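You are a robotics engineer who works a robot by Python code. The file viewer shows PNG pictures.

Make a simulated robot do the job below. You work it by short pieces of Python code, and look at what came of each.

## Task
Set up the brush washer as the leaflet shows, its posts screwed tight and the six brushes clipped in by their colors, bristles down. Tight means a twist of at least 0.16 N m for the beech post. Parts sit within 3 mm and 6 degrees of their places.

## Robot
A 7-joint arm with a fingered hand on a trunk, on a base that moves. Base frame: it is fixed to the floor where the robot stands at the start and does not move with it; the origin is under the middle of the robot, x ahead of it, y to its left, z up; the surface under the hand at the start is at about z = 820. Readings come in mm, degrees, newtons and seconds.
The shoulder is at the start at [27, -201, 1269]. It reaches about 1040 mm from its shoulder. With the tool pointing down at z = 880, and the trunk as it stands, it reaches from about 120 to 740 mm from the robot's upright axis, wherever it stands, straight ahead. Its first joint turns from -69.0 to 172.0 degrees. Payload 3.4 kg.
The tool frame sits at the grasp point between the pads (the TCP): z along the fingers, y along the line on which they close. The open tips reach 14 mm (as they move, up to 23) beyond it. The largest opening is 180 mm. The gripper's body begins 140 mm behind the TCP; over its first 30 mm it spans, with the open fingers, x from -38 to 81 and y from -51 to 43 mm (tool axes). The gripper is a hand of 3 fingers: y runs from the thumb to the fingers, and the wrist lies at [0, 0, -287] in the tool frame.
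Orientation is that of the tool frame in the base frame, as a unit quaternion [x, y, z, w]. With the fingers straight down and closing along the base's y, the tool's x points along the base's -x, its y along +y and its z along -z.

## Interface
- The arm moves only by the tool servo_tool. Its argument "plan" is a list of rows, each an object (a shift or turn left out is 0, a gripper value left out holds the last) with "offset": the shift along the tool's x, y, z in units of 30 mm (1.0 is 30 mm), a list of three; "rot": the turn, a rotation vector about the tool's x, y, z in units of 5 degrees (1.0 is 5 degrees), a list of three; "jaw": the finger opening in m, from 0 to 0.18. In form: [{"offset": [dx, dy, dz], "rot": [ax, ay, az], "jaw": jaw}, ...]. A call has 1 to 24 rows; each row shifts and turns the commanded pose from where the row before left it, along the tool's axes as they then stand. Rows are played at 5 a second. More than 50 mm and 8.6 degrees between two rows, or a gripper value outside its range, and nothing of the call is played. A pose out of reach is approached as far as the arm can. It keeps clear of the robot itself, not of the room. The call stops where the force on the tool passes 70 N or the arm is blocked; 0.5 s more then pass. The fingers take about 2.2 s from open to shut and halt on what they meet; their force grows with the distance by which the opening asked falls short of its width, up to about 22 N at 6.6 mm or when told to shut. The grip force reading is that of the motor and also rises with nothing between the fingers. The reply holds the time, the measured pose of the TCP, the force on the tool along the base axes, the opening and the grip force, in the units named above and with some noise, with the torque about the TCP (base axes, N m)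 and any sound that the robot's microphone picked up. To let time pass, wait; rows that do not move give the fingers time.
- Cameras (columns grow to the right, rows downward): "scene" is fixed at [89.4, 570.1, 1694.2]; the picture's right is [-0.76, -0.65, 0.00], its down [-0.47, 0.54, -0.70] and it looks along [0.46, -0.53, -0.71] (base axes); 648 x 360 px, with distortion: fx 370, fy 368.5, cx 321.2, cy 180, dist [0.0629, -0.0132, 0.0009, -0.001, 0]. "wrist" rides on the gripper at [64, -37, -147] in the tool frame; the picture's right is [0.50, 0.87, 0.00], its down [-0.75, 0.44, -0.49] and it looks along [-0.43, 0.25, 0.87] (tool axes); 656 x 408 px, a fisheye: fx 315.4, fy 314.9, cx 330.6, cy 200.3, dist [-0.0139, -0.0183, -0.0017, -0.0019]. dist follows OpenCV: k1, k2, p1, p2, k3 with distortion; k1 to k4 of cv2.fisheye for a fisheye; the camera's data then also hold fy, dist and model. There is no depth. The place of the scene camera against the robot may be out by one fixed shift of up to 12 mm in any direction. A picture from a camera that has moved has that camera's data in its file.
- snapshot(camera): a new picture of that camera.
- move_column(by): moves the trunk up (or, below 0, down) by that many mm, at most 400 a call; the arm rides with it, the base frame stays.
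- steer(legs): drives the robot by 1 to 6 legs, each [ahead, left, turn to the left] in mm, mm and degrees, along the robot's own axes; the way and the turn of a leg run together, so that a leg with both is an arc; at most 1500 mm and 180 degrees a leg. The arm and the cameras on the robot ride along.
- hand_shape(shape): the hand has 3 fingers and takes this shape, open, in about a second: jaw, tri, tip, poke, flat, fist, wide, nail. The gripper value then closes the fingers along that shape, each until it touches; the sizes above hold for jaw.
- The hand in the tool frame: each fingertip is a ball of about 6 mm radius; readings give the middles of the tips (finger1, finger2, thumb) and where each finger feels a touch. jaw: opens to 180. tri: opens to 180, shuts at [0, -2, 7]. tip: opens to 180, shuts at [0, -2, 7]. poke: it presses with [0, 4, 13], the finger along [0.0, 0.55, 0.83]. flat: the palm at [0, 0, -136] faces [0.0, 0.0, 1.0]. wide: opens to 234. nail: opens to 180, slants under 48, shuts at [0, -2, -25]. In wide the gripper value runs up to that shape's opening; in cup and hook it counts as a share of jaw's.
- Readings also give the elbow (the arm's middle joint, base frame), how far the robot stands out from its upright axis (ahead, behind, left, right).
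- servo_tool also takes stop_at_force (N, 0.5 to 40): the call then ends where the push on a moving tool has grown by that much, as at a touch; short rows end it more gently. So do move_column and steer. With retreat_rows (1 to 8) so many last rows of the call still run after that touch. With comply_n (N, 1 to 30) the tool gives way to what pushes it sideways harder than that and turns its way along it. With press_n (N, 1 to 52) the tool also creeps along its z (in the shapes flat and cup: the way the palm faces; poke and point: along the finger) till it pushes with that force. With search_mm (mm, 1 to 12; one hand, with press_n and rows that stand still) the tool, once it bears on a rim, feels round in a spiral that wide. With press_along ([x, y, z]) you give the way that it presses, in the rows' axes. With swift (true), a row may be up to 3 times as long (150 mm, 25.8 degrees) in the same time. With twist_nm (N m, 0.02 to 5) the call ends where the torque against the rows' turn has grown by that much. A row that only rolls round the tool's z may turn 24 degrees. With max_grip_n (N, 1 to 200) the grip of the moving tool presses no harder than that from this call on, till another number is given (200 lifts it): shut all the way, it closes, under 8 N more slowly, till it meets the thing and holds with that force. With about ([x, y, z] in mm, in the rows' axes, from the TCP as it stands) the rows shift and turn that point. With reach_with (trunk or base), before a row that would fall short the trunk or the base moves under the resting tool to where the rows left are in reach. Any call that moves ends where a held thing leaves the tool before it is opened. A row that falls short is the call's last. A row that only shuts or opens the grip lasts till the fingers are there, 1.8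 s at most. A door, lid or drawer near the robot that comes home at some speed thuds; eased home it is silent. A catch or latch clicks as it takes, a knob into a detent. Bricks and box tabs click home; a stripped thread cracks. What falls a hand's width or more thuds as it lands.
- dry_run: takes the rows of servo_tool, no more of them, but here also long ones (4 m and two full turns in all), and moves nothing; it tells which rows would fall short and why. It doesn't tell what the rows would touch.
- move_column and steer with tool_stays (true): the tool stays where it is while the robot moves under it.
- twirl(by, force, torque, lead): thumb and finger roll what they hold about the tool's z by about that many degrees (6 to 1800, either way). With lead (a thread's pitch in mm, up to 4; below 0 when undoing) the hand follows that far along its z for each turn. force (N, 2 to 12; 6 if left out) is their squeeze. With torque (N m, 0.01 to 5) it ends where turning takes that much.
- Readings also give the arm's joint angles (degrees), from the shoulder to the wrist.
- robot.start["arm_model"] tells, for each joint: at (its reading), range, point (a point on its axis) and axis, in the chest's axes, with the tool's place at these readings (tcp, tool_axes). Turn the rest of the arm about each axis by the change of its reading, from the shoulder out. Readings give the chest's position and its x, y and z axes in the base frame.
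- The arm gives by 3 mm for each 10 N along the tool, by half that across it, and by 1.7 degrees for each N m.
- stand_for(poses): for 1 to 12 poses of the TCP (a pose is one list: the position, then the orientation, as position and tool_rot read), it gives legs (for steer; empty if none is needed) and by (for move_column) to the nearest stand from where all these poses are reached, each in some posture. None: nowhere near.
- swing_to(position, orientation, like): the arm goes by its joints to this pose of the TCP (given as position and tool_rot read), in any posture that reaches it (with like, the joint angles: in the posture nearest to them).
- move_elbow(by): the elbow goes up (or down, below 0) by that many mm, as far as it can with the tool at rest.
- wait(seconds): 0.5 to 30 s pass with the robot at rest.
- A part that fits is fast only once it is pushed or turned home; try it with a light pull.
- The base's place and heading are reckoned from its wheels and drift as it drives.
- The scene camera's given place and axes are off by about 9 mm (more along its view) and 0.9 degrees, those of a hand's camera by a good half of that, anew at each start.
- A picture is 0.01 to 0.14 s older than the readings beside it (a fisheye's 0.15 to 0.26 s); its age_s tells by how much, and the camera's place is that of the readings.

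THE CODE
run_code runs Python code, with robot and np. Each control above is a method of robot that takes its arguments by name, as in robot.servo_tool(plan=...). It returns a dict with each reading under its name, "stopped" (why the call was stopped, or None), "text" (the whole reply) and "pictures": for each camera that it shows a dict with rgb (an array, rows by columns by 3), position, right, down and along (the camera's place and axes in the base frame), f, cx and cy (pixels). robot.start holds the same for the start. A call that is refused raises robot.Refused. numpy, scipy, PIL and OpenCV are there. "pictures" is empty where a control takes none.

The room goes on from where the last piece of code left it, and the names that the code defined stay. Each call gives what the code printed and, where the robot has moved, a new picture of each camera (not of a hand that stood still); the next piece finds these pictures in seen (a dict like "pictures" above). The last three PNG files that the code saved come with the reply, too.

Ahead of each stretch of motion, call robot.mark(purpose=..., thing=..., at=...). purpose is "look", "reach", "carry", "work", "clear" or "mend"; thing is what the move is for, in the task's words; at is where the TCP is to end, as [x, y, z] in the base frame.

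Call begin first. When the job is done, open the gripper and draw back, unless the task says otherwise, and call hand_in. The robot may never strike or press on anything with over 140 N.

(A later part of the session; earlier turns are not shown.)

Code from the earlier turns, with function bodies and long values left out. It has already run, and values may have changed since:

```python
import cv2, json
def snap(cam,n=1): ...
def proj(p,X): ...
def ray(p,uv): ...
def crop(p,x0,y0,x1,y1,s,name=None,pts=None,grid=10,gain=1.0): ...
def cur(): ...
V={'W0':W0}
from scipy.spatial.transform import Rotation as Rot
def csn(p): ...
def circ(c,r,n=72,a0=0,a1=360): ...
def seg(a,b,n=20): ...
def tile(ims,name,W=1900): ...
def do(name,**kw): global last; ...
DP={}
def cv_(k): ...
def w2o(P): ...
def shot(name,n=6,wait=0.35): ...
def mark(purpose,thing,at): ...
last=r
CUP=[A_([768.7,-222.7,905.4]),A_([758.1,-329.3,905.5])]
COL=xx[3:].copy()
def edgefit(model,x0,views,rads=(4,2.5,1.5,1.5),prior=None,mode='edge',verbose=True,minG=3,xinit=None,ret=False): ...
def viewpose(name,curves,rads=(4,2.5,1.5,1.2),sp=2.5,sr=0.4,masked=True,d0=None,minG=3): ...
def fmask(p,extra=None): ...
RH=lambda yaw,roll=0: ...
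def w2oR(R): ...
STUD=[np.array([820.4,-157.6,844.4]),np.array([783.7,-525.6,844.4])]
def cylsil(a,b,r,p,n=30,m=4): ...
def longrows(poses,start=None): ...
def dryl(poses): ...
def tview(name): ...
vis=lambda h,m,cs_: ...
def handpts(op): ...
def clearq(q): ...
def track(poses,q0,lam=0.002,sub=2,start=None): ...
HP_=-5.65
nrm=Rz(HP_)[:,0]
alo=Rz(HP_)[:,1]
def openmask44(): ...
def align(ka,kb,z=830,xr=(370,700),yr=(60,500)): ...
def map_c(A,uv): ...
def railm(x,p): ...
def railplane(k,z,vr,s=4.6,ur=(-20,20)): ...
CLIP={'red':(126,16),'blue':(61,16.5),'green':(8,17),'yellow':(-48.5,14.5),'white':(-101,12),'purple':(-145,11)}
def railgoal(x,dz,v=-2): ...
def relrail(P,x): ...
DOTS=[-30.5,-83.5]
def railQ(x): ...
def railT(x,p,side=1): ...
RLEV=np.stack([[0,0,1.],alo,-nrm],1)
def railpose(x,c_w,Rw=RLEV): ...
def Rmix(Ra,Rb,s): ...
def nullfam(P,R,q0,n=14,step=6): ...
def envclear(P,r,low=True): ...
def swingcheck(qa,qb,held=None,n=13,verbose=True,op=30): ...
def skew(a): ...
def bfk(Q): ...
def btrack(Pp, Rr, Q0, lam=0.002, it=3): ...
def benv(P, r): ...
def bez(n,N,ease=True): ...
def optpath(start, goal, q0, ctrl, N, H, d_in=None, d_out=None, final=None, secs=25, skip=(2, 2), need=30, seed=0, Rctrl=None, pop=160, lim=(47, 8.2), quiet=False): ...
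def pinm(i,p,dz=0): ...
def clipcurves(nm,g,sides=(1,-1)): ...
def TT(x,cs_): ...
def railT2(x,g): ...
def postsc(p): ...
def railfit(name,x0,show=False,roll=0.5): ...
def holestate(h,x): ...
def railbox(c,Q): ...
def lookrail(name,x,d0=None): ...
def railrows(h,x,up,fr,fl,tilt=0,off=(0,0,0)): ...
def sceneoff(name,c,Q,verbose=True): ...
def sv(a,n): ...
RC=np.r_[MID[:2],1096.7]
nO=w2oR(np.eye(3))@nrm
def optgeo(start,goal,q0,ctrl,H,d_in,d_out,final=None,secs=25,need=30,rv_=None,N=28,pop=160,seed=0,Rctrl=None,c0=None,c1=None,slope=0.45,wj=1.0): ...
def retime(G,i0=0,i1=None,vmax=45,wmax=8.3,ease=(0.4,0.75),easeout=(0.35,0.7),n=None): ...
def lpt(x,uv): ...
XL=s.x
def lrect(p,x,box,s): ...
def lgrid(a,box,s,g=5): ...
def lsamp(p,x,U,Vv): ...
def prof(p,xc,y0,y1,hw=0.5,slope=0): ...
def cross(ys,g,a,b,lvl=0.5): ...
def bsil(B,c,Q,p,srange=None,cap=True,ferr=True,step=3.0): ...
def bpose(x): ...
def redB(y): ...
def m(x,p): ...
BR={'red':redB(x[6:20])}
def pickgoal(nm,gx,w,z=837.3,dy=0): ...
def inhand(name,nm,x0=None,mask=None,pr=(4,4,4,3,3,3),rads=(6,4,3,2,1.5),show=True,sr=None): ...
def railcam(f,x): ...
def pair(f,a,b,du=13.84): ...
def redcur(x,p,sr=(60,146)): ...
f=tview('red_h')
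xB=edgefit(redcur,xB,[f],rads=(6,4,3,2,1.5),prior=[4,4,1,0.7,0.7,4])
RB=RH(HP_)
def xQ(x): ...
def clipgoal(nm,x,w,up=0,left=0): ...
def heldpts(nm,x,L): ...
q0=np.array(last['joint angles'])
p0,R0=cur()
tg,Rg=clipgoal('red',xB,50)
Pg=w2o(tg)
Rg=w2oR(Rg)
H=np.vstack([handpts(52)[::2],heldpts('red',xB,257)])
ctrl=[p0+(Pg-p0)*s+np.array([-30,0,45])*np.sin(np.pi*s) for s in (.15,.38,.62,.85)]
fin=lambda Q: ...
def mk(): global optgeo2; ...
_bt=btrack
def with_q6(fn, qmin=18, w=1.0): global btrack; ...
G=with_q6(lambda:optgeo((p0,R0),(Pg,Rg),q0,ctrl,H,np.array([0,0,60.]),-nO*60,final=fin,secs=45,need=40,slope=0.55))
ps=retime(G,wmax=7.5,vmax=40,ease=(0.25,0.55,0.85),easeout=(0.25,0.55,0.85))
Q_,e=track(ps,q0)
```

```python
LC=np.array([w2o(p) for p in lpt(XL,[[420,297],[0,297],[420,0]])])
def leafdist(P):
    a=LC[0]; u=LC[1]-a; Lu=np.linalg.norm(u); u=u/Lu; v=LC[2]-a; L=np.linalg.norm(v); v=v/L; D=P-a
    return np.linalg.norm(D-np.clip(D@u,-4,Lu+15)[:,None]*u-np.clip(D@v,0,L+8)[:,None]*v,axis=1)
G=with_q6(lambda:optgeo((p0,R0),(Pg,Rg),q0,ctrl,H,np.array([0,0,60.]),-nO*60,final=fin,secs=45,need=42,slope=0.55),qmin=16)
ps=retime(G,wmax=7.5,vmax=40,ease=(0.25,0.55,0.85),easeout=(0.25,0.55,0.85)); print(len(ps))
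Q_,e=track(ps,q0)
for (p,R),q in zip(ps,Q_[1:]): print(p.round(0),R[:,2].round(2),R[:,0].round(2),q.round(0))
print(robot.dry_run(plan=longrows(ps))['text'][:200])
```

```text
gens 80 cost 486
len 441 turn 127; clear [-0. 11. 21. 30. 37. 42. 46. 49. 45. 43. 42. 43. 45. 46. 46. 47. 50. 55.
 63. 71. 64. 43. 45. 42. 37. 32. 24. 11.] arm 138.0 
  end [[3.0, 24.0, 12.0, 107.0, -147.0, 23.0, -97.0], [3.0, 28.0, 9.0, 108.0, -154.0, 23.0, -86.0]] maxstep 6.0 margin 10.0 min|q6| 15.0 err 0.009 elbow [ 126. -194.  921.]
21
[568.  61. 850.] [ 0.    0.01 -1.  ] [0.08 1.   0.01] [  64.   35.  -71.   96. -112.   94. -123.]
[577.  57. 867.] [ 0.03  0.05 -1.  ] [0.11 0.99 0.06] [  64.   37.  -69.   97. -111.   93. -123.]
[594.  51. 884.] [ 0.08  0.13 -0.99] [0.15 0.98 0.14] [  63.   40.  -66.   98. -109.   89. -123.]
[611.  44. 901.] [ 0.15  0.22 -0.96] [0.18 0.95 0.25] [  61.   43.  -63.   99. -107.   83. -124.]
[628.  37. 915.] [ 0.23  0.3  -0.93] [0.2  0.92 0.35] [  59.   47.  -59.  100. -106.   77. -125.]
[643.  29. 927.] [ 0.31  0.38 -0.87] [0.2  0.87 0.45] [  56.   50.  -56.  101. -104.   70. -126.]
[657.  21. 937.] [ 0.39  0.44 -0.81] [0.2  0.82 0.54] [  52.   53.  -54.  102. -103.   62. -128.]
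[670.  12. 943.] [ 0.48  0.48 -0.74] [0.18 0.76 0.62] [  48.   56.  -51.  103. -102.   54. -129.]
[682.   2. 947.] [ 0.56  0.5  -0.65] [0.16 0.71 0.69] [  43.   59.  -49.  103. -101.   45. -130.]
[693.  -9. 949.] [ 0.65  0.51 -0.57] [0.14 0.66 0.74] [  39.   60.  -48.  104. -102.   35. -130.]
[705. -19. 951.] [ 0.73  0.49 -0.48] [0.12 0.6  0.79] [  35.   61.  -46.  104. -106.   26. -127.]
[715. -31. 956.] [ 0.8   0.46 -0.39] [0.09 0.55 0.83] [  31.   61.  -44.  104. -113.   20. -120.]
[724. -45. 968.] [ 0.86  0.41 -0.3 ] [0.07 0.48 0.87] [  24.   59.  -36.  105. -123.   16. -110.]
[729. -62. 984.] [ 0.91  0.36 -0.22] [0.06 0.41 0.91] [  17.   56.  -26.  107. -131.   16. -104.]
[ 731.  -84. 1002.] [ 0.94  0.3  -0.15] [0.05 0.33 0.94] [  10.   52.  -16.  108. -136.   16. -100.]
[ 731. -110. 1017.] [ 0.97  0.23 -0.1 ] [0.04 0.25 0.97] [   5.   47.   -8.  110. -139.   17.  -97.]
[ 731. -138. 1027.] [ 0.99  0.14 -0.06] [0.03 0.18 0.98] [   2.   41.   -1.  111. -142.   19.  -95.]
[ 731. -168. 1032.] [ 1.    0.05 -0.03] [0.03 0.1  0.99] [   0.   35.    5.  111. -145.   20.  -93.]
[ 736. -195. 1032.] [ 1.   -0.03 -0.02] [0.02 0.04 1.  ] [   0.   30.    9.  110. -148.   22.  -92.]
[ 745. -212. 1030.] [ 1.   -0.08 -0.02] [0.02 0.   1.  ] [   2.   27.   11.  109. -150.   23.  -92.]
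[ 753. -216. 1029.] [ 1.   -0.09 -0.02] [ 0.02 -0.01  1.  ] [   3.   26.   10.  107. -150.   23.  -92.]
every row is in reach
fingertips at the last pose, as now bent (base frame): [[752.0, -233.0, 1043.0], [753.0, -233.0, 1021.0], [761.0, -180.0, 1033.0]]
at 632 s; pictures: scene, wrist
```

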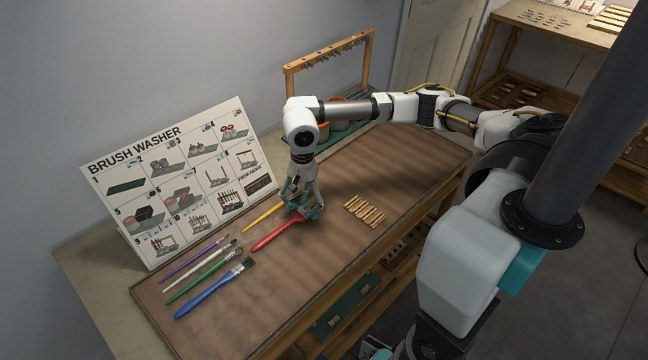

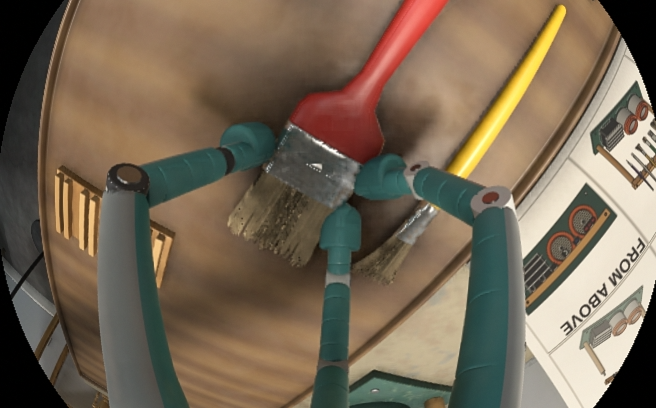

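```python
mark('carry','red brush',Pg)
r=do('servo_tool',plan=longrows(ps,(p0,R0)))
h=shot('red_i',10,wait=0.5)
f=tview('red_i'); f['mask']=np.ones((408,656),np.float32)
xB=edgefit(redcur,xB,[f],rads=(8,6,4,3,2,1.5),prior=[4,4,2,2,3,4])
def railcur(p,v0=-199,v1=199):
    T=lambda P:RC+np.asarray(P,float)@RLEV.T
    return [T(seg((12,v0,12),(12,v1,12),120)),T(seg((-12,v0,12),(-12,v1,12),120)),T(seg((-10,199.5,12),(10,199.5,12),10))]
T_=lambda P:RC+np.asarray(P,float)@RLEV.T
pts=np.vstack([proj(f,np.vstack(redcur(xB,f))),proj(h,np.vstack(railcur(h)+[T_(c) for c in clipcurves('red',(13,21,3.5,7))]+postsc(h)[:2]))])
crop(f,130,0,560,330,3.8,'a.png',pts=pts,grid=20);
```

```text
t 637.0 stopped: None | pos [750.1, -216.1, 1032.2] z [ 0.995 -0.095 -0.012] y [-0.095 -0.995 -0.004] F [-0.3, 0.0, -0.3] T [-0.05, 0.03, 0.0] open 51.5 gf 15.0
   q [3.0, 22.2, 12.7, 108.2, -147.5, 24.1, -98.6] tips [[11.3, 15.1, 4.2], [-11.8, 14.2, 3.4], [-0.4, -38.2, 7.8]]
    {'touch': [[10.8, 11.9, 4.5], [-12.6, 13.0, 3.6], [0.1, -36.4, 6.4]], "joints allow a turn about the tool's z of": [340.0, -100.0]}
[ 70.48 -13.14   7.58  -3.27  -0.47  -1.11] n 76 med 0.4
at 637 s; pictures: scene, wrist, a.png
```

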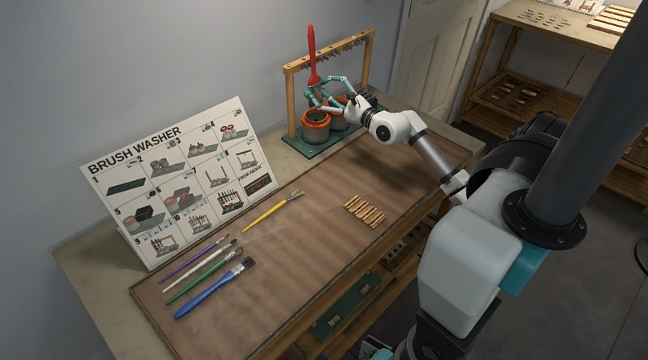

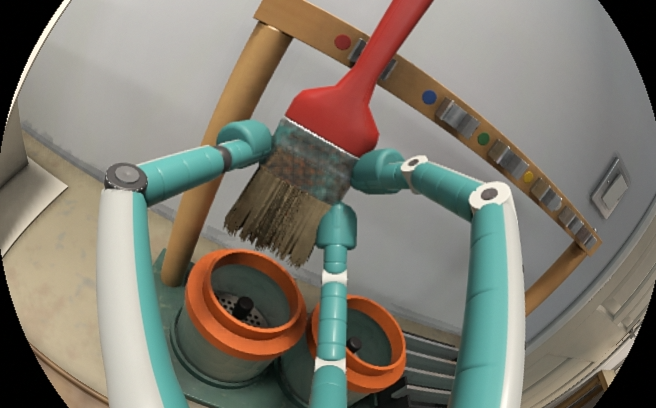

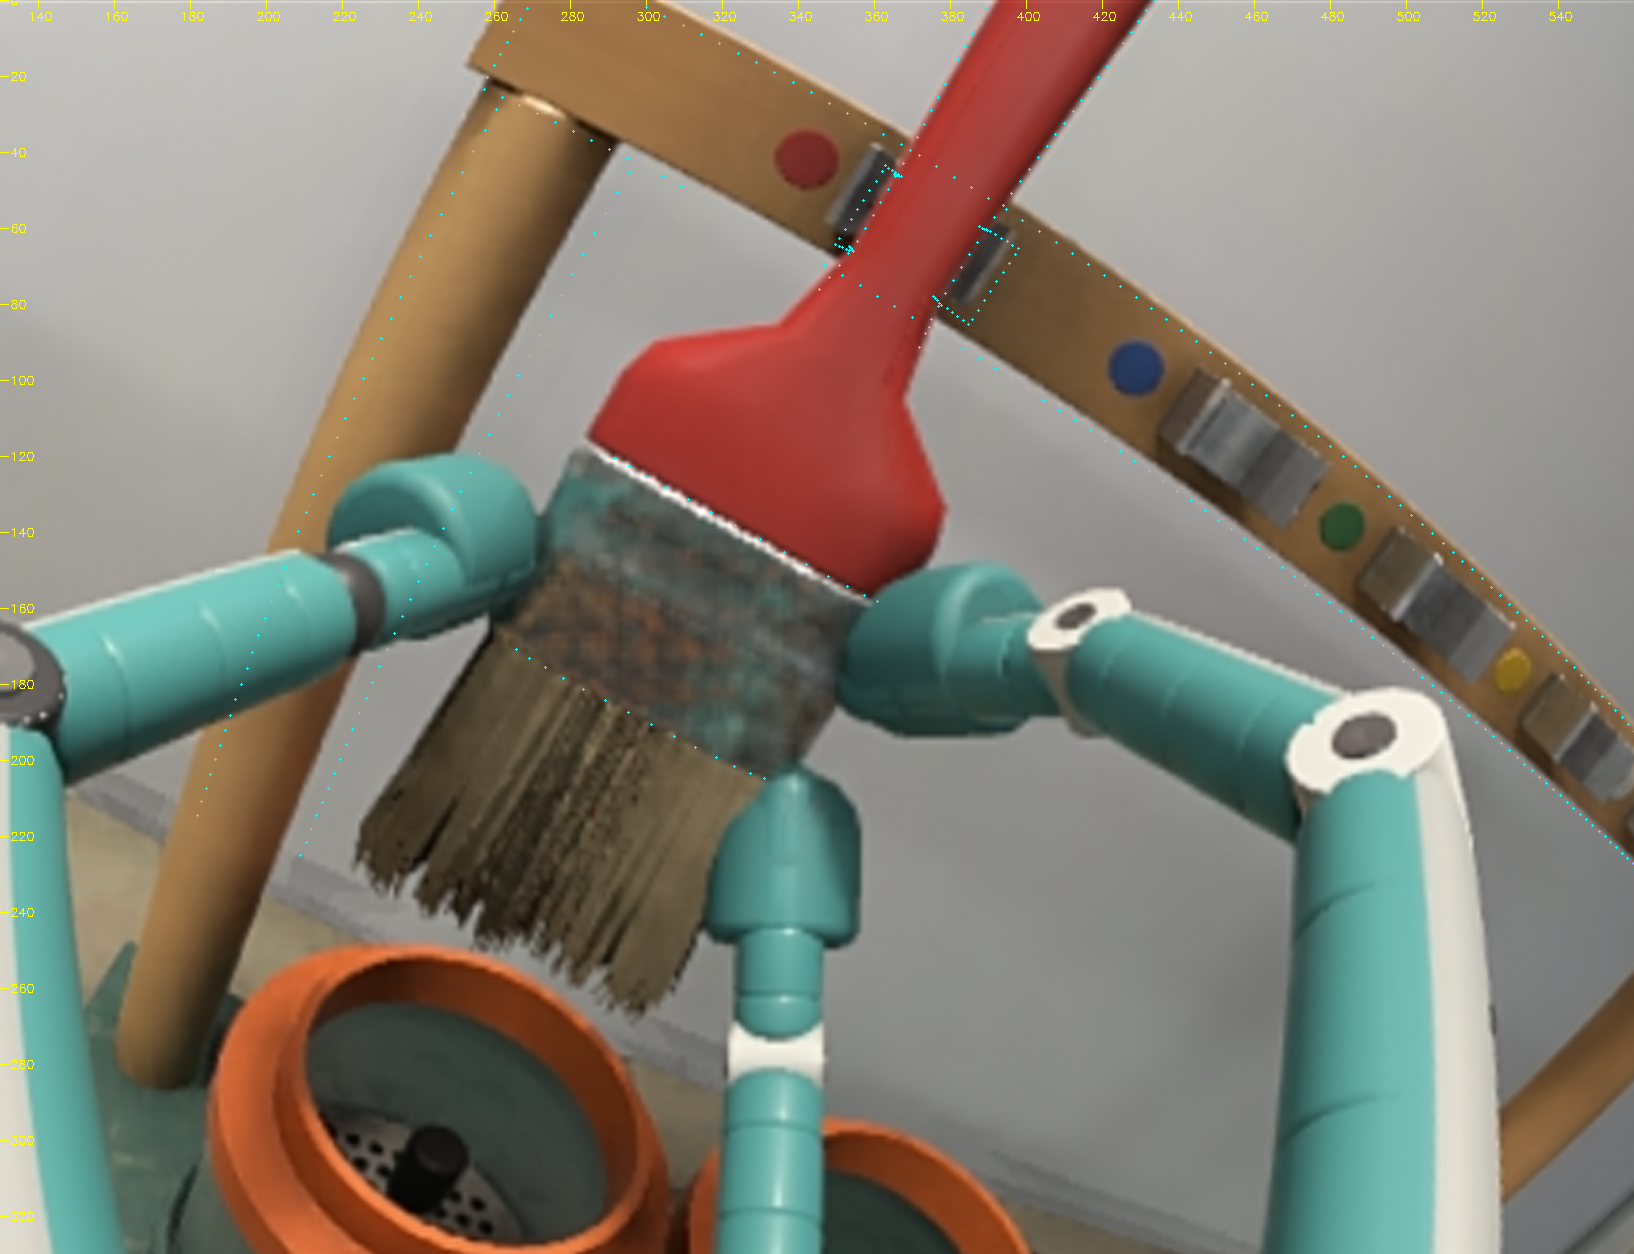

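```python
print(DOTS)
def polymask(polys,base=None,er=0):
    m=np.ones((408,656),np.uint8) if base is None else (base>0.5).astype(np.uint8)
    for poly in polys: cv2.fillPoly(m,[np.array(poly,np.int32)],0)
    u,v=np.meshgrid(np.arange(656),np.arange(408)); m[np.hypot(u-330.6,v-200.3)>322]=0; m[:2]=0; m[-2:]=0
    if er: m=cv2.erode(m,np.ones((2*er+1,2*er+1)))
    return m.astype(np.float32)
MH=[[(100,160),(135,158),(215,142),(215,118),(275,115),(275,172),(235,172),(152,203),(152,300),(180,408),(96,408),(92,250)],[(345,145),(400,143),(435,152),(480,177),(515,180),(530,260),(528,408),(450,408),(468,300),(468,225),(410,198),(345,198)],[(312,198),(360,198),(360,252),(352,300),(352,408),(305,408),(316,300),(312,250)]]
MRED=[[(386,0),(440,0),(385,80),(372,105),(385,135),(345,210),(310,272),(218,235),(255,160),(280,110),(300,84),(335,80),(352,52)]]
DV=[143,80,27,-30.5,-83.5,-129]
def railsc(p,dv=None):
    dv=DV if dv is None else dv
    out=railcur(p)+[T_(seg((-10,-199.5,12),(10,-199.5,12),6))]+[T_(circ((0,0,0),4.8,20)+[0,v,12.2]) for v in dv]
    for i in (0,1):
        c=np.r_[STUD[i][:2],1084.7]; out+=cylsil(c-[0,0,200],c,12.95,p,50,6)
    out+=[circ((*CUP[i][:2],921.5),COL[1],60) for i in (0,1)]
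    return out
V['red_i']['mask']=polymask(MH+MRED)
h=viewpose('red_i',railsc,rads=(8,6,4,3,2,1.5,1.2),sp=4,sr=0.6,minG=5)
dv=edgefit(lambda x,p:[T_(circ((0,0,0),x[6],20)+[x[7],v,12.2]) for v in x[:6]],DV+[4.8,0],[h],rads=(3,2,1.5),prior=[3]*6+[1,1])
pts=vis(h,h['mask'],railsc(h)+[T_(c) for nm in CLIP for c in clipcurves(nm,(13,21,3.5,7))])
crop(h,130,0,620,380,3.4,'a.png',pts=pts,grid=20); crop(h,330,20,420,100,14,'b.png',pts=pts,grid=10);
```

```text
[-30.5, -83.5]
red_i pose corr [ 1.75 -3.78 -1.99 -0.28 -0.29 -0.42]
[ 143.34   78.43   26.78  -30.12  -83.47 -129.67    4.86    0.07] n 104 med 0.2
at 637 s; pictures: a.png, b.png
```

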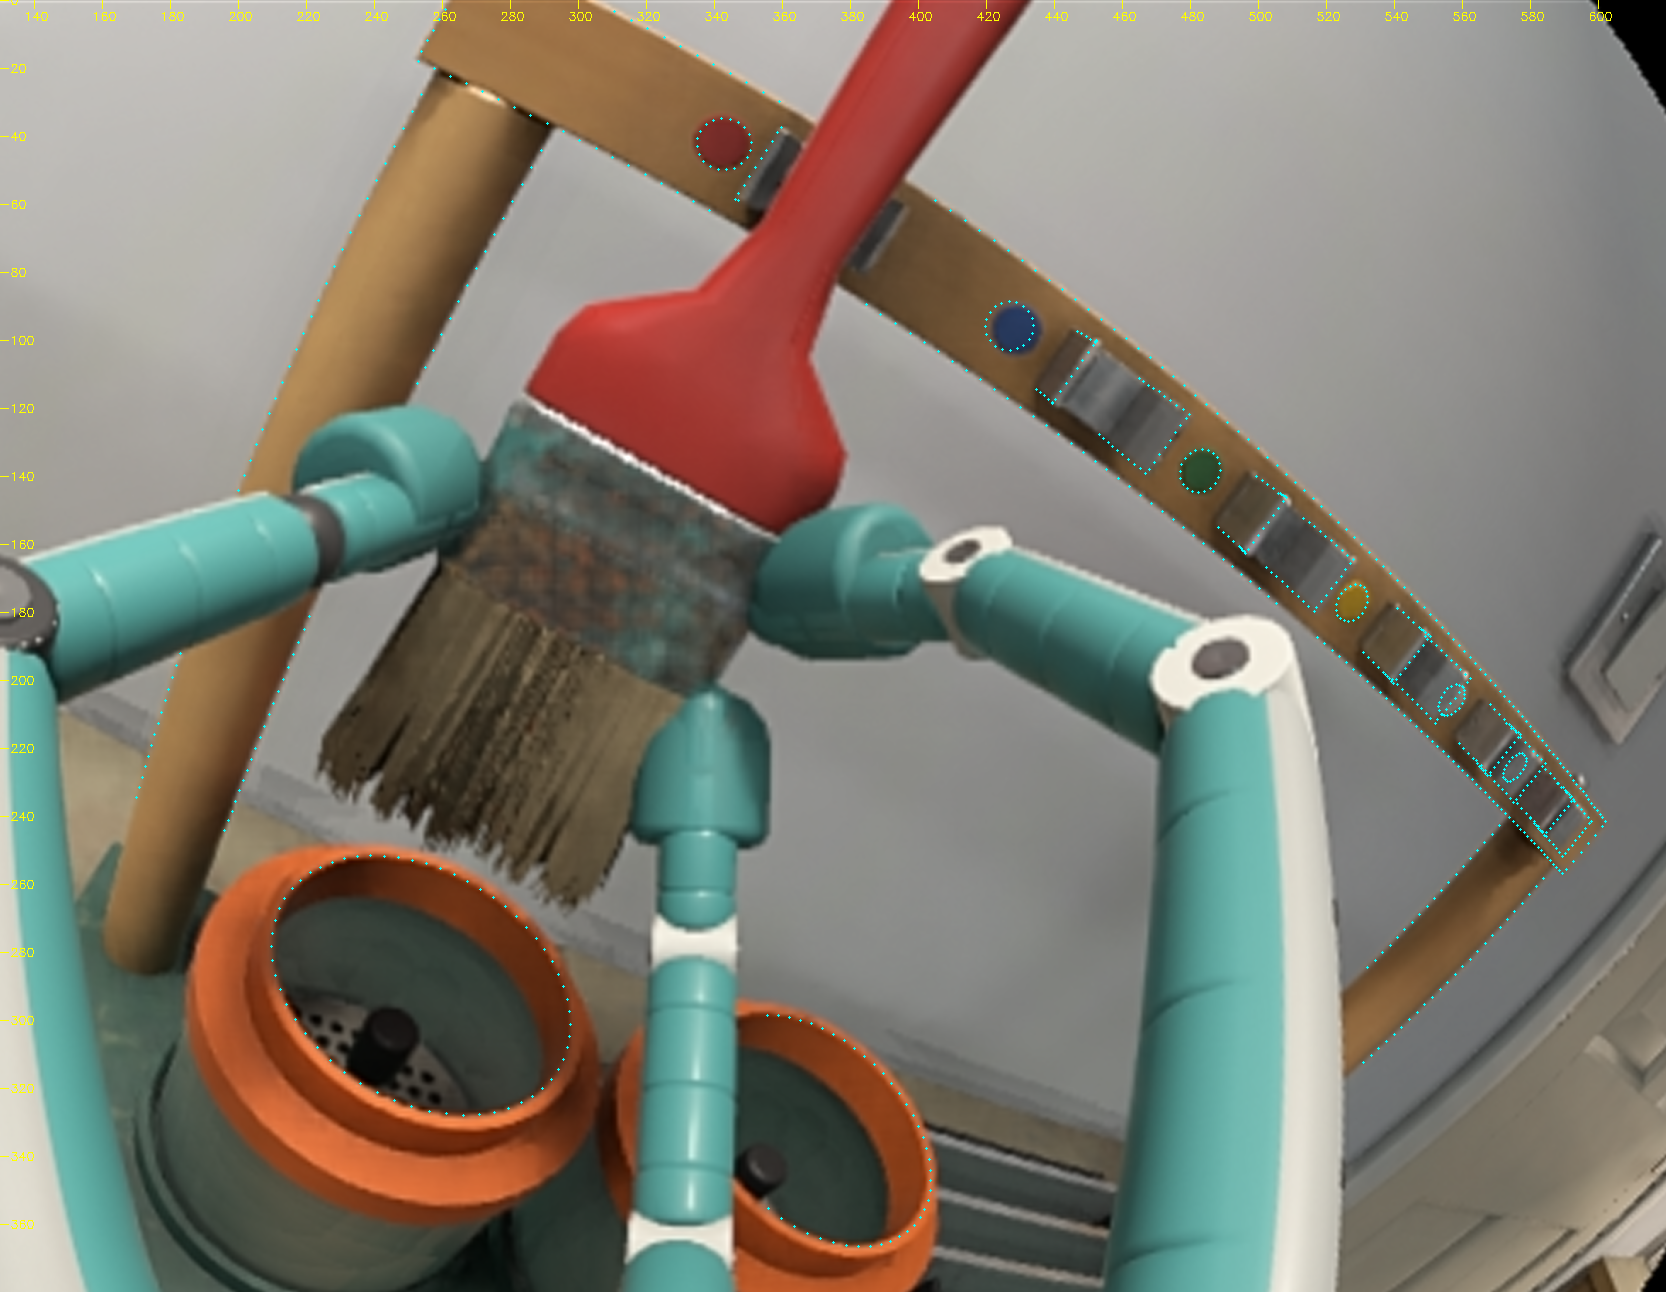

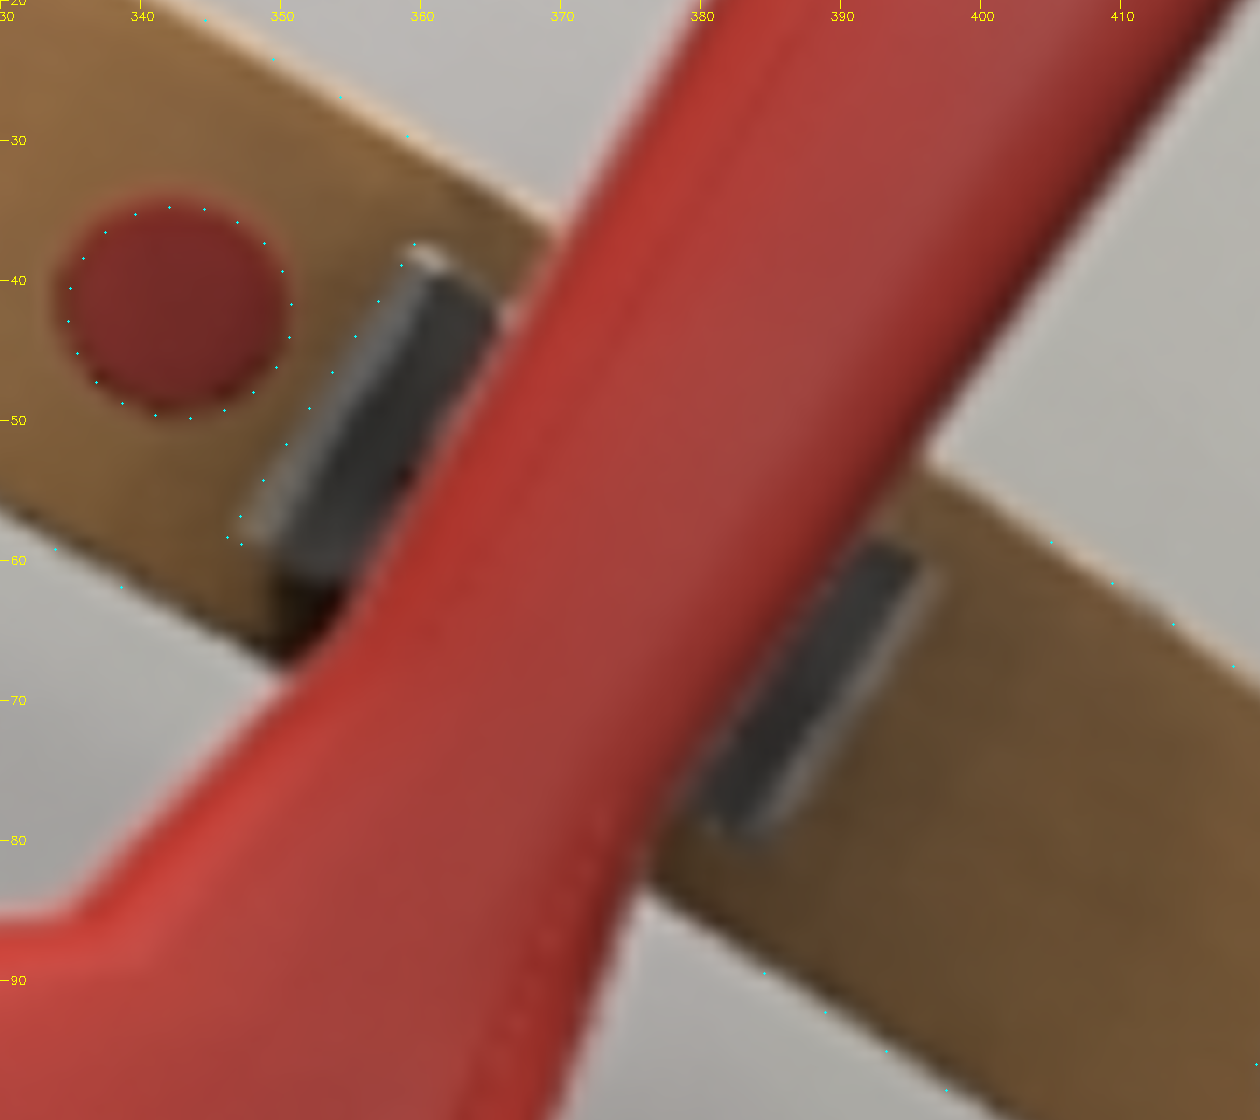

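```python
def redB2(y):
    s=[6,30,60,95,120,134,140,147,153,160,167,175]; c=np.interp(s,[6,30,133,168],[y[12]*0.75,y[12],y[12],y[13]])
    return {'a':127,'s':np.array(s,float),'b':np.array(y[:12]),'c':c,'f':[(y[14],23.5,y[13],6),(y[15],23.5,y[13],6)]}
y0=np.array([6.3,10.1,9.6,8.4,7.1,6.6,7.3,9,16,23,24,23.5,4.5,7.4,175.5,206.5])
names=['red_a','red_b','red_c','red_d','red_e','red_f']; vs=[cv_(k) for k in names]
for v,k in zip(vs,names): v['mask']=cv2.erode(fmask(V[k]),np.ones((3,3))) if k!='red_a' else cv2.erode(openmask44(),np.ones((5,5)))
idx={id(v):i for i,v in enumerate(vs)}
P0_=np.array([[567.3,131.2,833.5,265.8],[566.5,131.1,833.8,265.9],[562.8,130.7,833.9,265.4],[561.3,125.3,833,265.1],[561.5,126.5,833.3,262.8],[564,126.5,833.3,264]])
t,R=vs[5]['T']; P0_[5,:3]=t+R@[67.1,-6.2,8.9]; P0_[5,3]=np.degrees(np.arctan2(R[1,0],R[0,0]))+180-1.5
t,R=vs[4]['T']; P0_[4,:3]=t+R@[67.1,-6.2,8.9]; P0_[4,3]=np.degrees(np.arctan2(R[1,0],R[0,0]))+180-2.0
def m(x,p):
    i=idx[id(p)]; d=x[18:].reshape(-1,4)[i]; c,Q=bpose([*d,x[16],x[17]]); return bsil(redB2(x[:16]),c,Q,p,srange=(8,173),step=2)
x=edgefit(m,np.r_[y0,0.5,0,P0_.ravel()],vs,rads=(4,3,2,1.5,1.2),prior=[1.5]*12+[1,0.7,3,3,0.7,0.2]+[3,3,0.7,2]*6,minG=4)
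BR['red']=redB2(x[:16]); XRED=x
tile([crop(v,230,0,470,270,3.9,pts=vis(v,v['mask'],m(x,v)),grid=20) for v in (vs[3],vs[4])],'a.png')
```

```text
[  6.15  10.02   9.76   8.65   7.51   6.93   7.61   9.09  15.09  23.37
  25.04  24.95   3.84   7.1  175.31 205.24   0.09   0.05 566.88 131.44
 833.7  265.49 567.08 131.28 834.09 266.2  562.42 130.81 834.33 265.12
 561.48 124.65 832.68 265.36 564.96 125.24 832.03 262.6  565.38 125.05
 832.27 263.08] n 737 med 0.21
at 637 s; pictures: a.png
```

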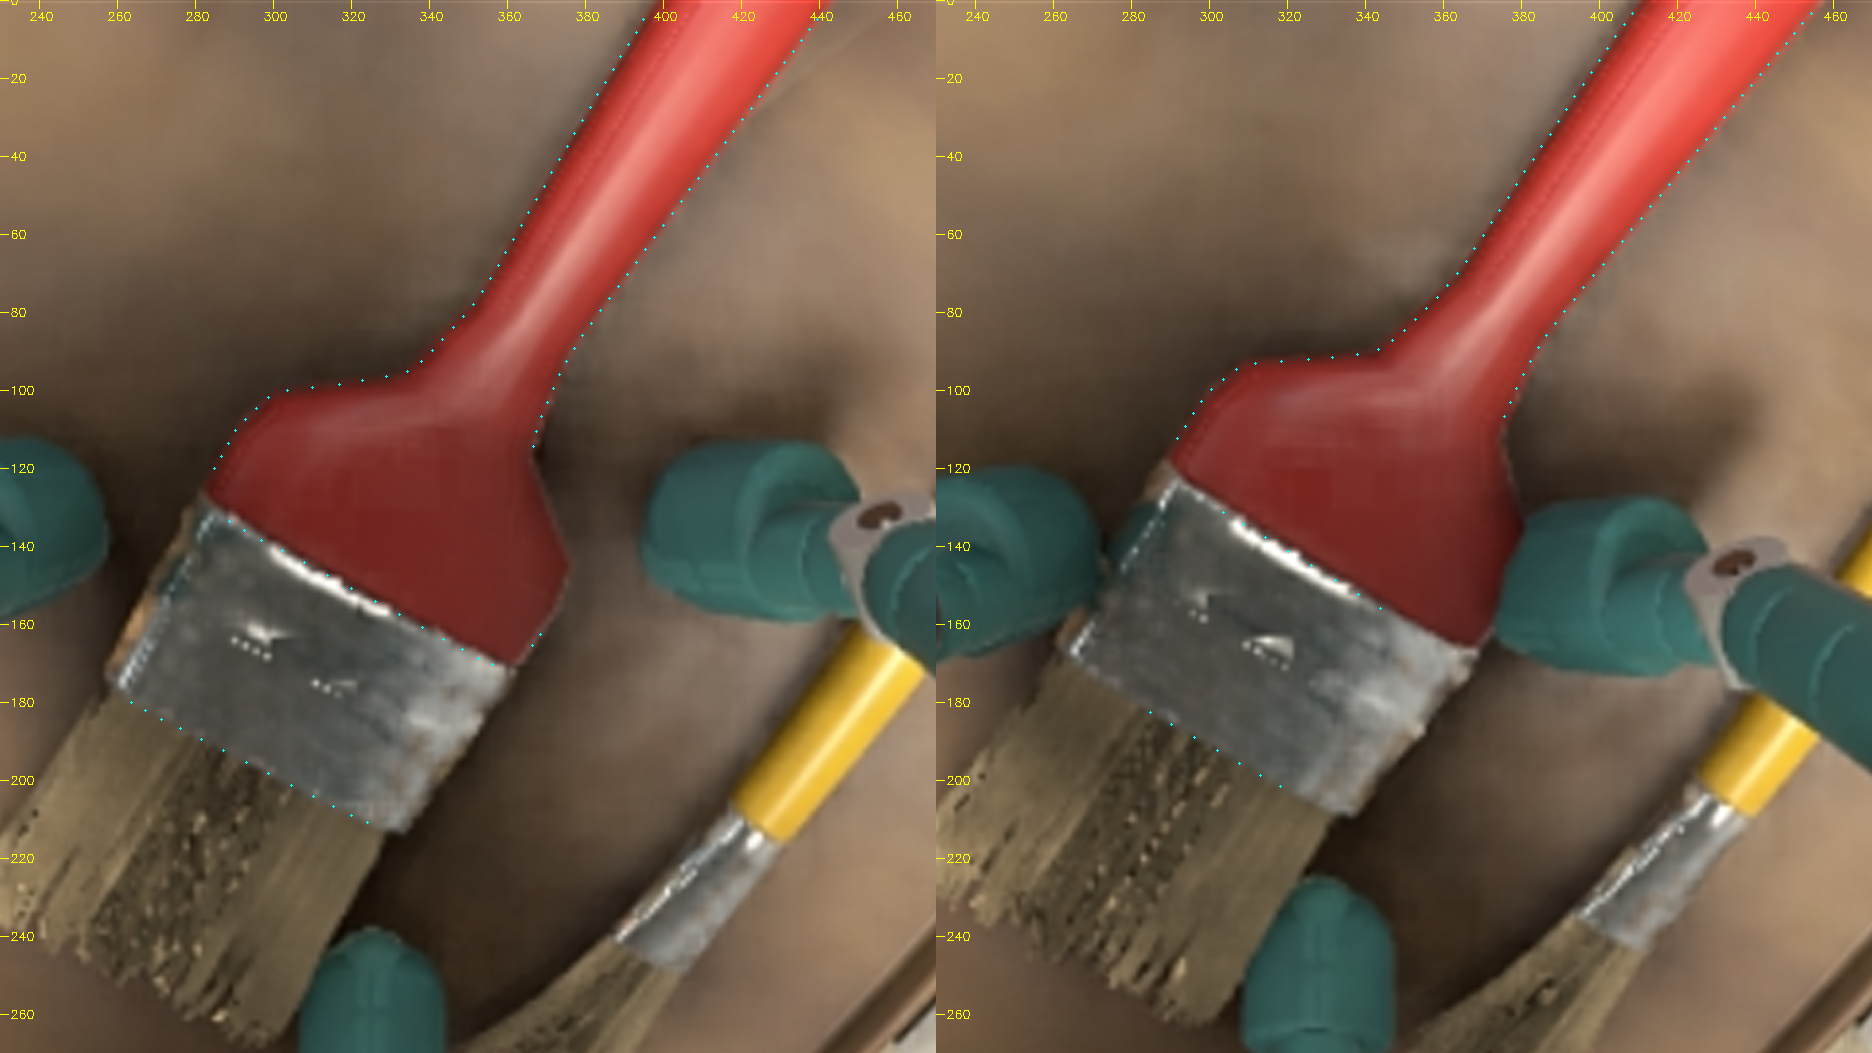

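```python
def wpose(x): # x: up, left, w (toward me) of the clip point from the rail's centre line; turns about the brush's axes
    return RC+np.array([0,0,x[0]])+x[1]*alo-x[2]*nrm, RB@xQ(x)
def widen(B,d): C=dict(B); C['b']=B['b']+d; return C
def scenefix(n=16):
    sc=csn(snap('scene',n))
    def cur_(p):
        out=[T_(seg((12,-199,-12),(12,199,-12),80))]
        for i in (0,1):
            c=np.r_[STUD[i][:2],1084.7]; out+=cylsil(c-[0,0,120],c,12.95,p,25,8)
        return out
    rg,dn=np.array(sc['right']),np.array(sc['down'])
    d=edgefit(lambda x,p:[c+x[0]*rg+x[1]*dn for c in cur_(p)],[0,0],[sc],rads=(1.5,1.2),prior=[2,2],verbose=False,minG=4); sc['position']=np.array(sc['position'])-d[0]*rg-d[1]*dn; print('scene shift',d.round(2)); return sc
def brushfit(name,nm,x0,mask,srw=(60,173),srs=(8,100),pr=(4,4,4,3,3,3,0.5,1),rads=(5,3,2,1.5,1.2),usescene=True):
    h=cv_(name); h['mask']=mask; sc=V[name].get('sc') or scenefix(); V[name]['sc']=sc
    def m(x,p):
        c,Q=wpose(x)
        if p is h: return bsil(widen(BR[nm],x[6]),c,Q,p,srange=srw,cap=srw[0]<20,step=2)
        B=widen(BR[nm],x[7]); B['c']=B['c']+x[7]; return bsil(B,c,Q,p,srange=srs,cap=False,ferr=False,step=3)
    x=edgefit(m,np.r_[x0[:6],0,0.5],[h,sc] if usescene else [h],rads=rads,prior=list(pr),minG=4,verbose=False)
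    c,Q=wpose(x); t,R=h['T']; xb=np.r_[R.T@(c-t),np.degrees(Rot.from_matrix(R.T@Q).as_rotvec())]
    print('clip point: up %.1f left %.1f w %.1f | roll %.1f, top toward me %.1f, top to the right %.1f | widths'%(x[0],x[1]-CLIP[nm][0],x[2],x[3],x[4],x[5]),x[6:].round(1),'\n in hand',xb.round(1))
    return h,sc,x,xb,m
def w0(h,xb):
    t,R=h['T']; c=t+R@np.array(xb[:3])-RC; return np.r_[c[2],c@alo,-c@nrm,np.degrees(Rot.from_matrix(RB.T@R@xQ(xb)).as_rotvec())]
DV=[143.3,78.5,26.8,-30.2,-83.5,-129.5]
def onw(h,uv,w):
    r=ray(h,uv); o=h['position']; t=((RC-w*nrm-o)@nrm)/(r@nrm); P=o+r*t[:,None]-RC; return np.c_[P[:,2],P@alo].round(2)
print('red lips',onw(h,[(359,37.7),(347,57.5),(397.2,61.3),(384.8,80.3)],31))
print(w0(h,xB).round(1))
h,sc,xw,xb,m=brushfit('red_i','red',w0(h,xB),polymask(MH,er=1))
uv=proj(sc,wpose(xw)[0])[0].round()
tile([crop(h,230,0,470,270,3.9,pts=vis(h,h['mask'],m(xw,h)),grid=20),crop(sc,uv[0]-30,uv[1]-55,uv[0]+30,uv[1]+35,12,pts=proj(sc,np.vstack(m(xw,sc))))],'a.png')
```

```text
red lips [[  6.78 137.55]
 [ -6.41 137.25]
 [  6.89 112.58]
 [ -6.34 112.48]]
[  3.  127.3  52.6  -3.5  -0.9  -1.1]
scene shift [ 0.51 -1.12]
clip point: up 0.8 left 0.4 w 45.7 | roll -4.0, top toward me -5.7, top to the right -0.2 | widths [-0.1  1.5] 
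 in hand [ 68.4 -12.2  14.4  -3.7  -5.2  -0.2]
at 637 s; pictures: a.png
```

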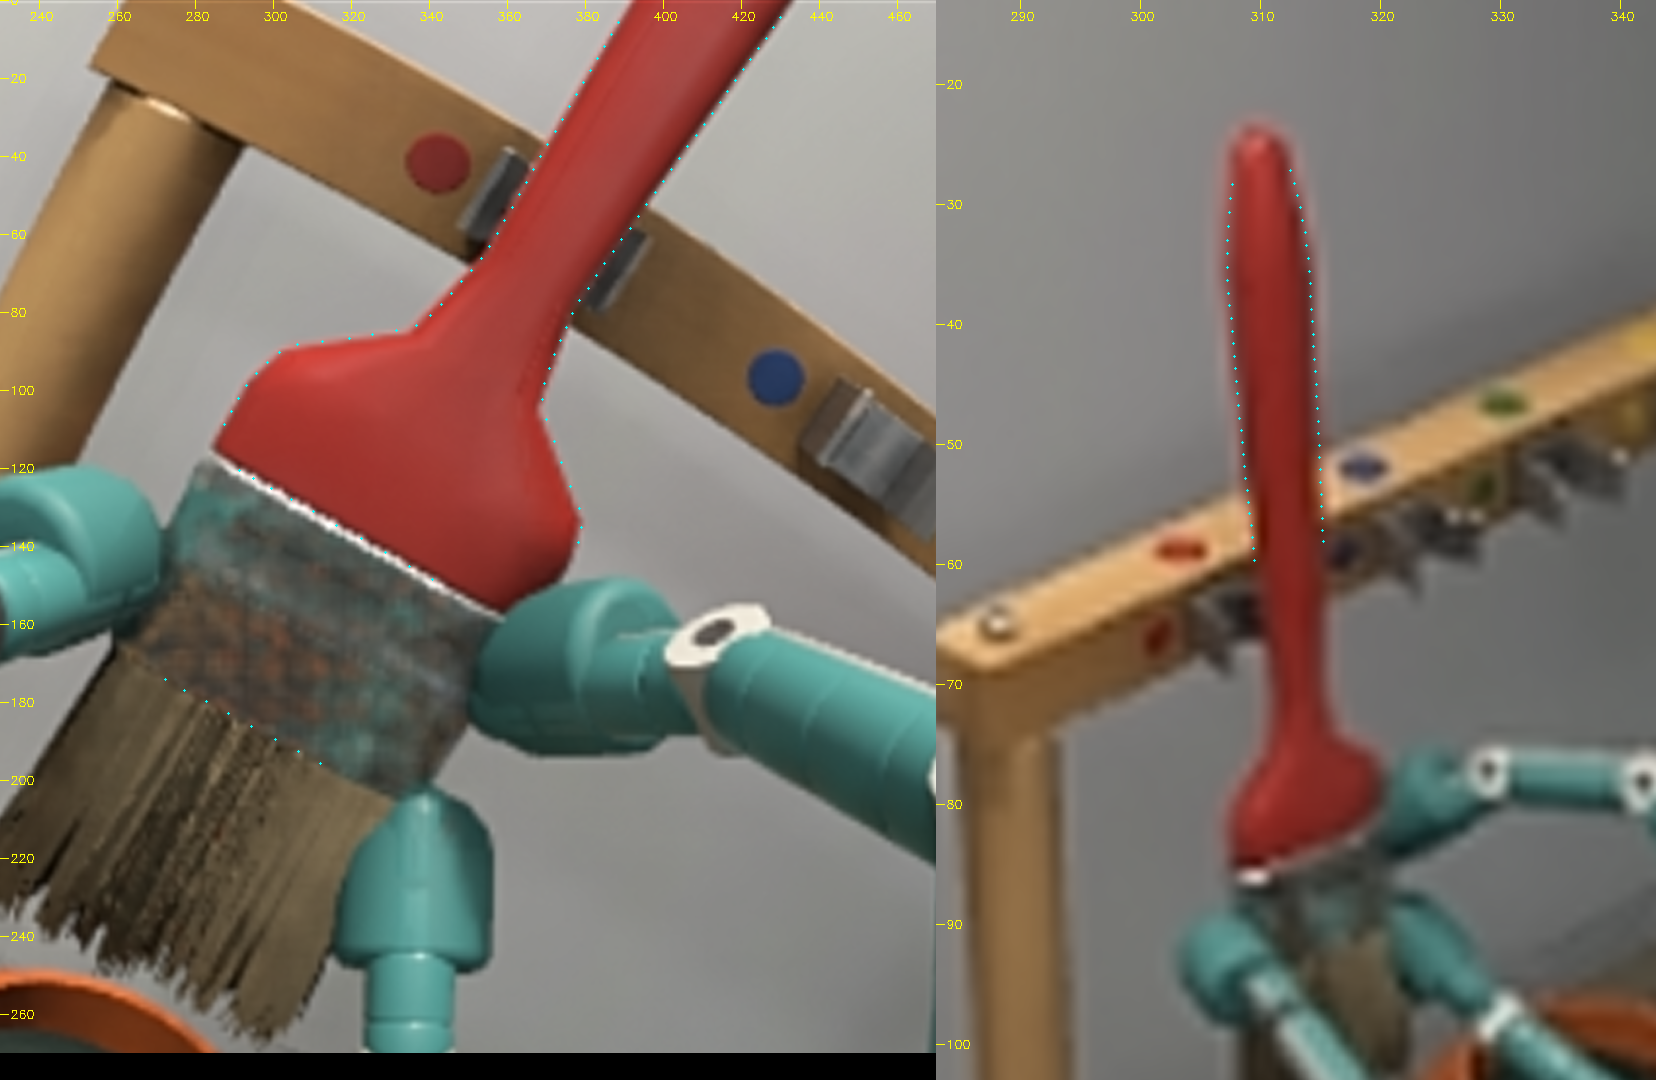

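```python
CLIP['red']=(125.0,16)
def cgoal(nm,xb,w,up=0,left=0,rot=(0,0,0)):
    R=RB@Rot.from_rotvec(np.radians(rot)).as_matrix()@xQ(xb).T; c=RC+(CLIP[nm][0]+left)*alo-w*nrm+[0,0,up]; return c-R@np.array(xb[:3]),R
def crows(h,xb,goal,fa,fl):
    # rows that move the brush's clip point: fa shares of the advance, fl shares of the rest and of the turn
    t,R=h['T']; tg,Rg=goal; c0=t+R@xb[:3]; c1=tg+Rg@xb[:3]; d=c1-c0; da=nrm*(d@nrm); rv=Rot.from_matrix(R.T@Rg).as_rotvec(); ps=[]
    for a,b in zip(np.cumsum(fa),np.cumsum(fl)):
        Rk=R@Rot.from_rotvec(rv*b).as_matrix(); ps.append((c0+da*a+(d-da)*b-Rk@xb[:3],Rk))
    print('advance %.1f left %.1f up %.1f turn'%(d@nrm,d@alo,d[2]),np.degrees(rv).round(1)); return longrows(ps,(t,R))
g=cgoal('red',xb,27,rot=(0,-2.5,0))
mark('carry','red brush',w2o(g[0]))
r=do('servo_tool',plan=crows(h,xb,g,[.12,.23,.3,.23,.12],[.4,.4,.2,0,0]))
def lookclip(name,nm,xb,d0,hm,bm,srw,srs=(8,100),box=(230,0,470,270),pr=(4,4,4,3,3,3,0.5,1)):
    shot(name,10,wait=0.4); V[name]['mask']=polymask(hm+bm)
    h=viewpose(name,railsc,rads=(6,4,3,2,1.5,1.2),sp=4,sr=0.6,minG=5,d0=d0)
    h,sc,xw,xb,m=brushfit(name,nm,w0(h,xb),polymask(hm,er=1),srw=srw,srs=srs,pr=pr); uv=proj(sc,wpose(xw)[0])[0].round()
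    tile([crop(h,*box,3.9,pts=np.vstack([vis(h,h['mask'],m(xw,h)),vis(h,V[name]['mask'],railsc(h))]),grid=20),crop(sc,uv[0]-30,max(0,uv[1]-55),uv[0]+30,uv[1]+35,12,pts=proj(sc,np.vstack(m(xw,sc))))],'a.png')
    return h,xw,xb
h,xw,xb=lookclip('red_j','red',xb,DP['red_i'],MH,MRED,(60,173))
```

```text
advance 18.7 left -1.4 up -0.8 turn [4.  3.2 0.2]
t 638.3 stopped: None | pos [772.8, -221.0, 1033.2] z [ 0.999 -0.024  0.041] y [-0.024 -1.    -0.005] F [0.2, -0.3, -1.3] T [-0.01, -0.02, 0.04] open 51.6 gf 14.8
   q [5.6, 31.4, 5.1, 100.2, -139.4, 13.2, -98.3] tips [[11.3, 15.1, 4.2], [-12.7, 14.1, 3.2], [-0.4, -38.2, 7.8]]
    {'touch': [[10.8, 12.1, 4.3], [-13.1, 12.1, 3.8], [0.6, -37.0, 6.5]], "joints allow a turn about the tool's z of": [350.0, -100.0]}
red_j pose corr [-1.14 -0.8  -2.27 -0.22 -0.23 -0.39]
scene shift [ 0.48 -1.15]
clip point: up 1.1 left 0.9 w 28.1 | roll -1.1, top toward me -1.6, top to the right 0.3 | widths [-0.   1.1] 
 in hand [ 68.  -12.   15.5  -4.8  -4.1   0.1]
at 638 s; pictures: scene, wrist, a.png
```

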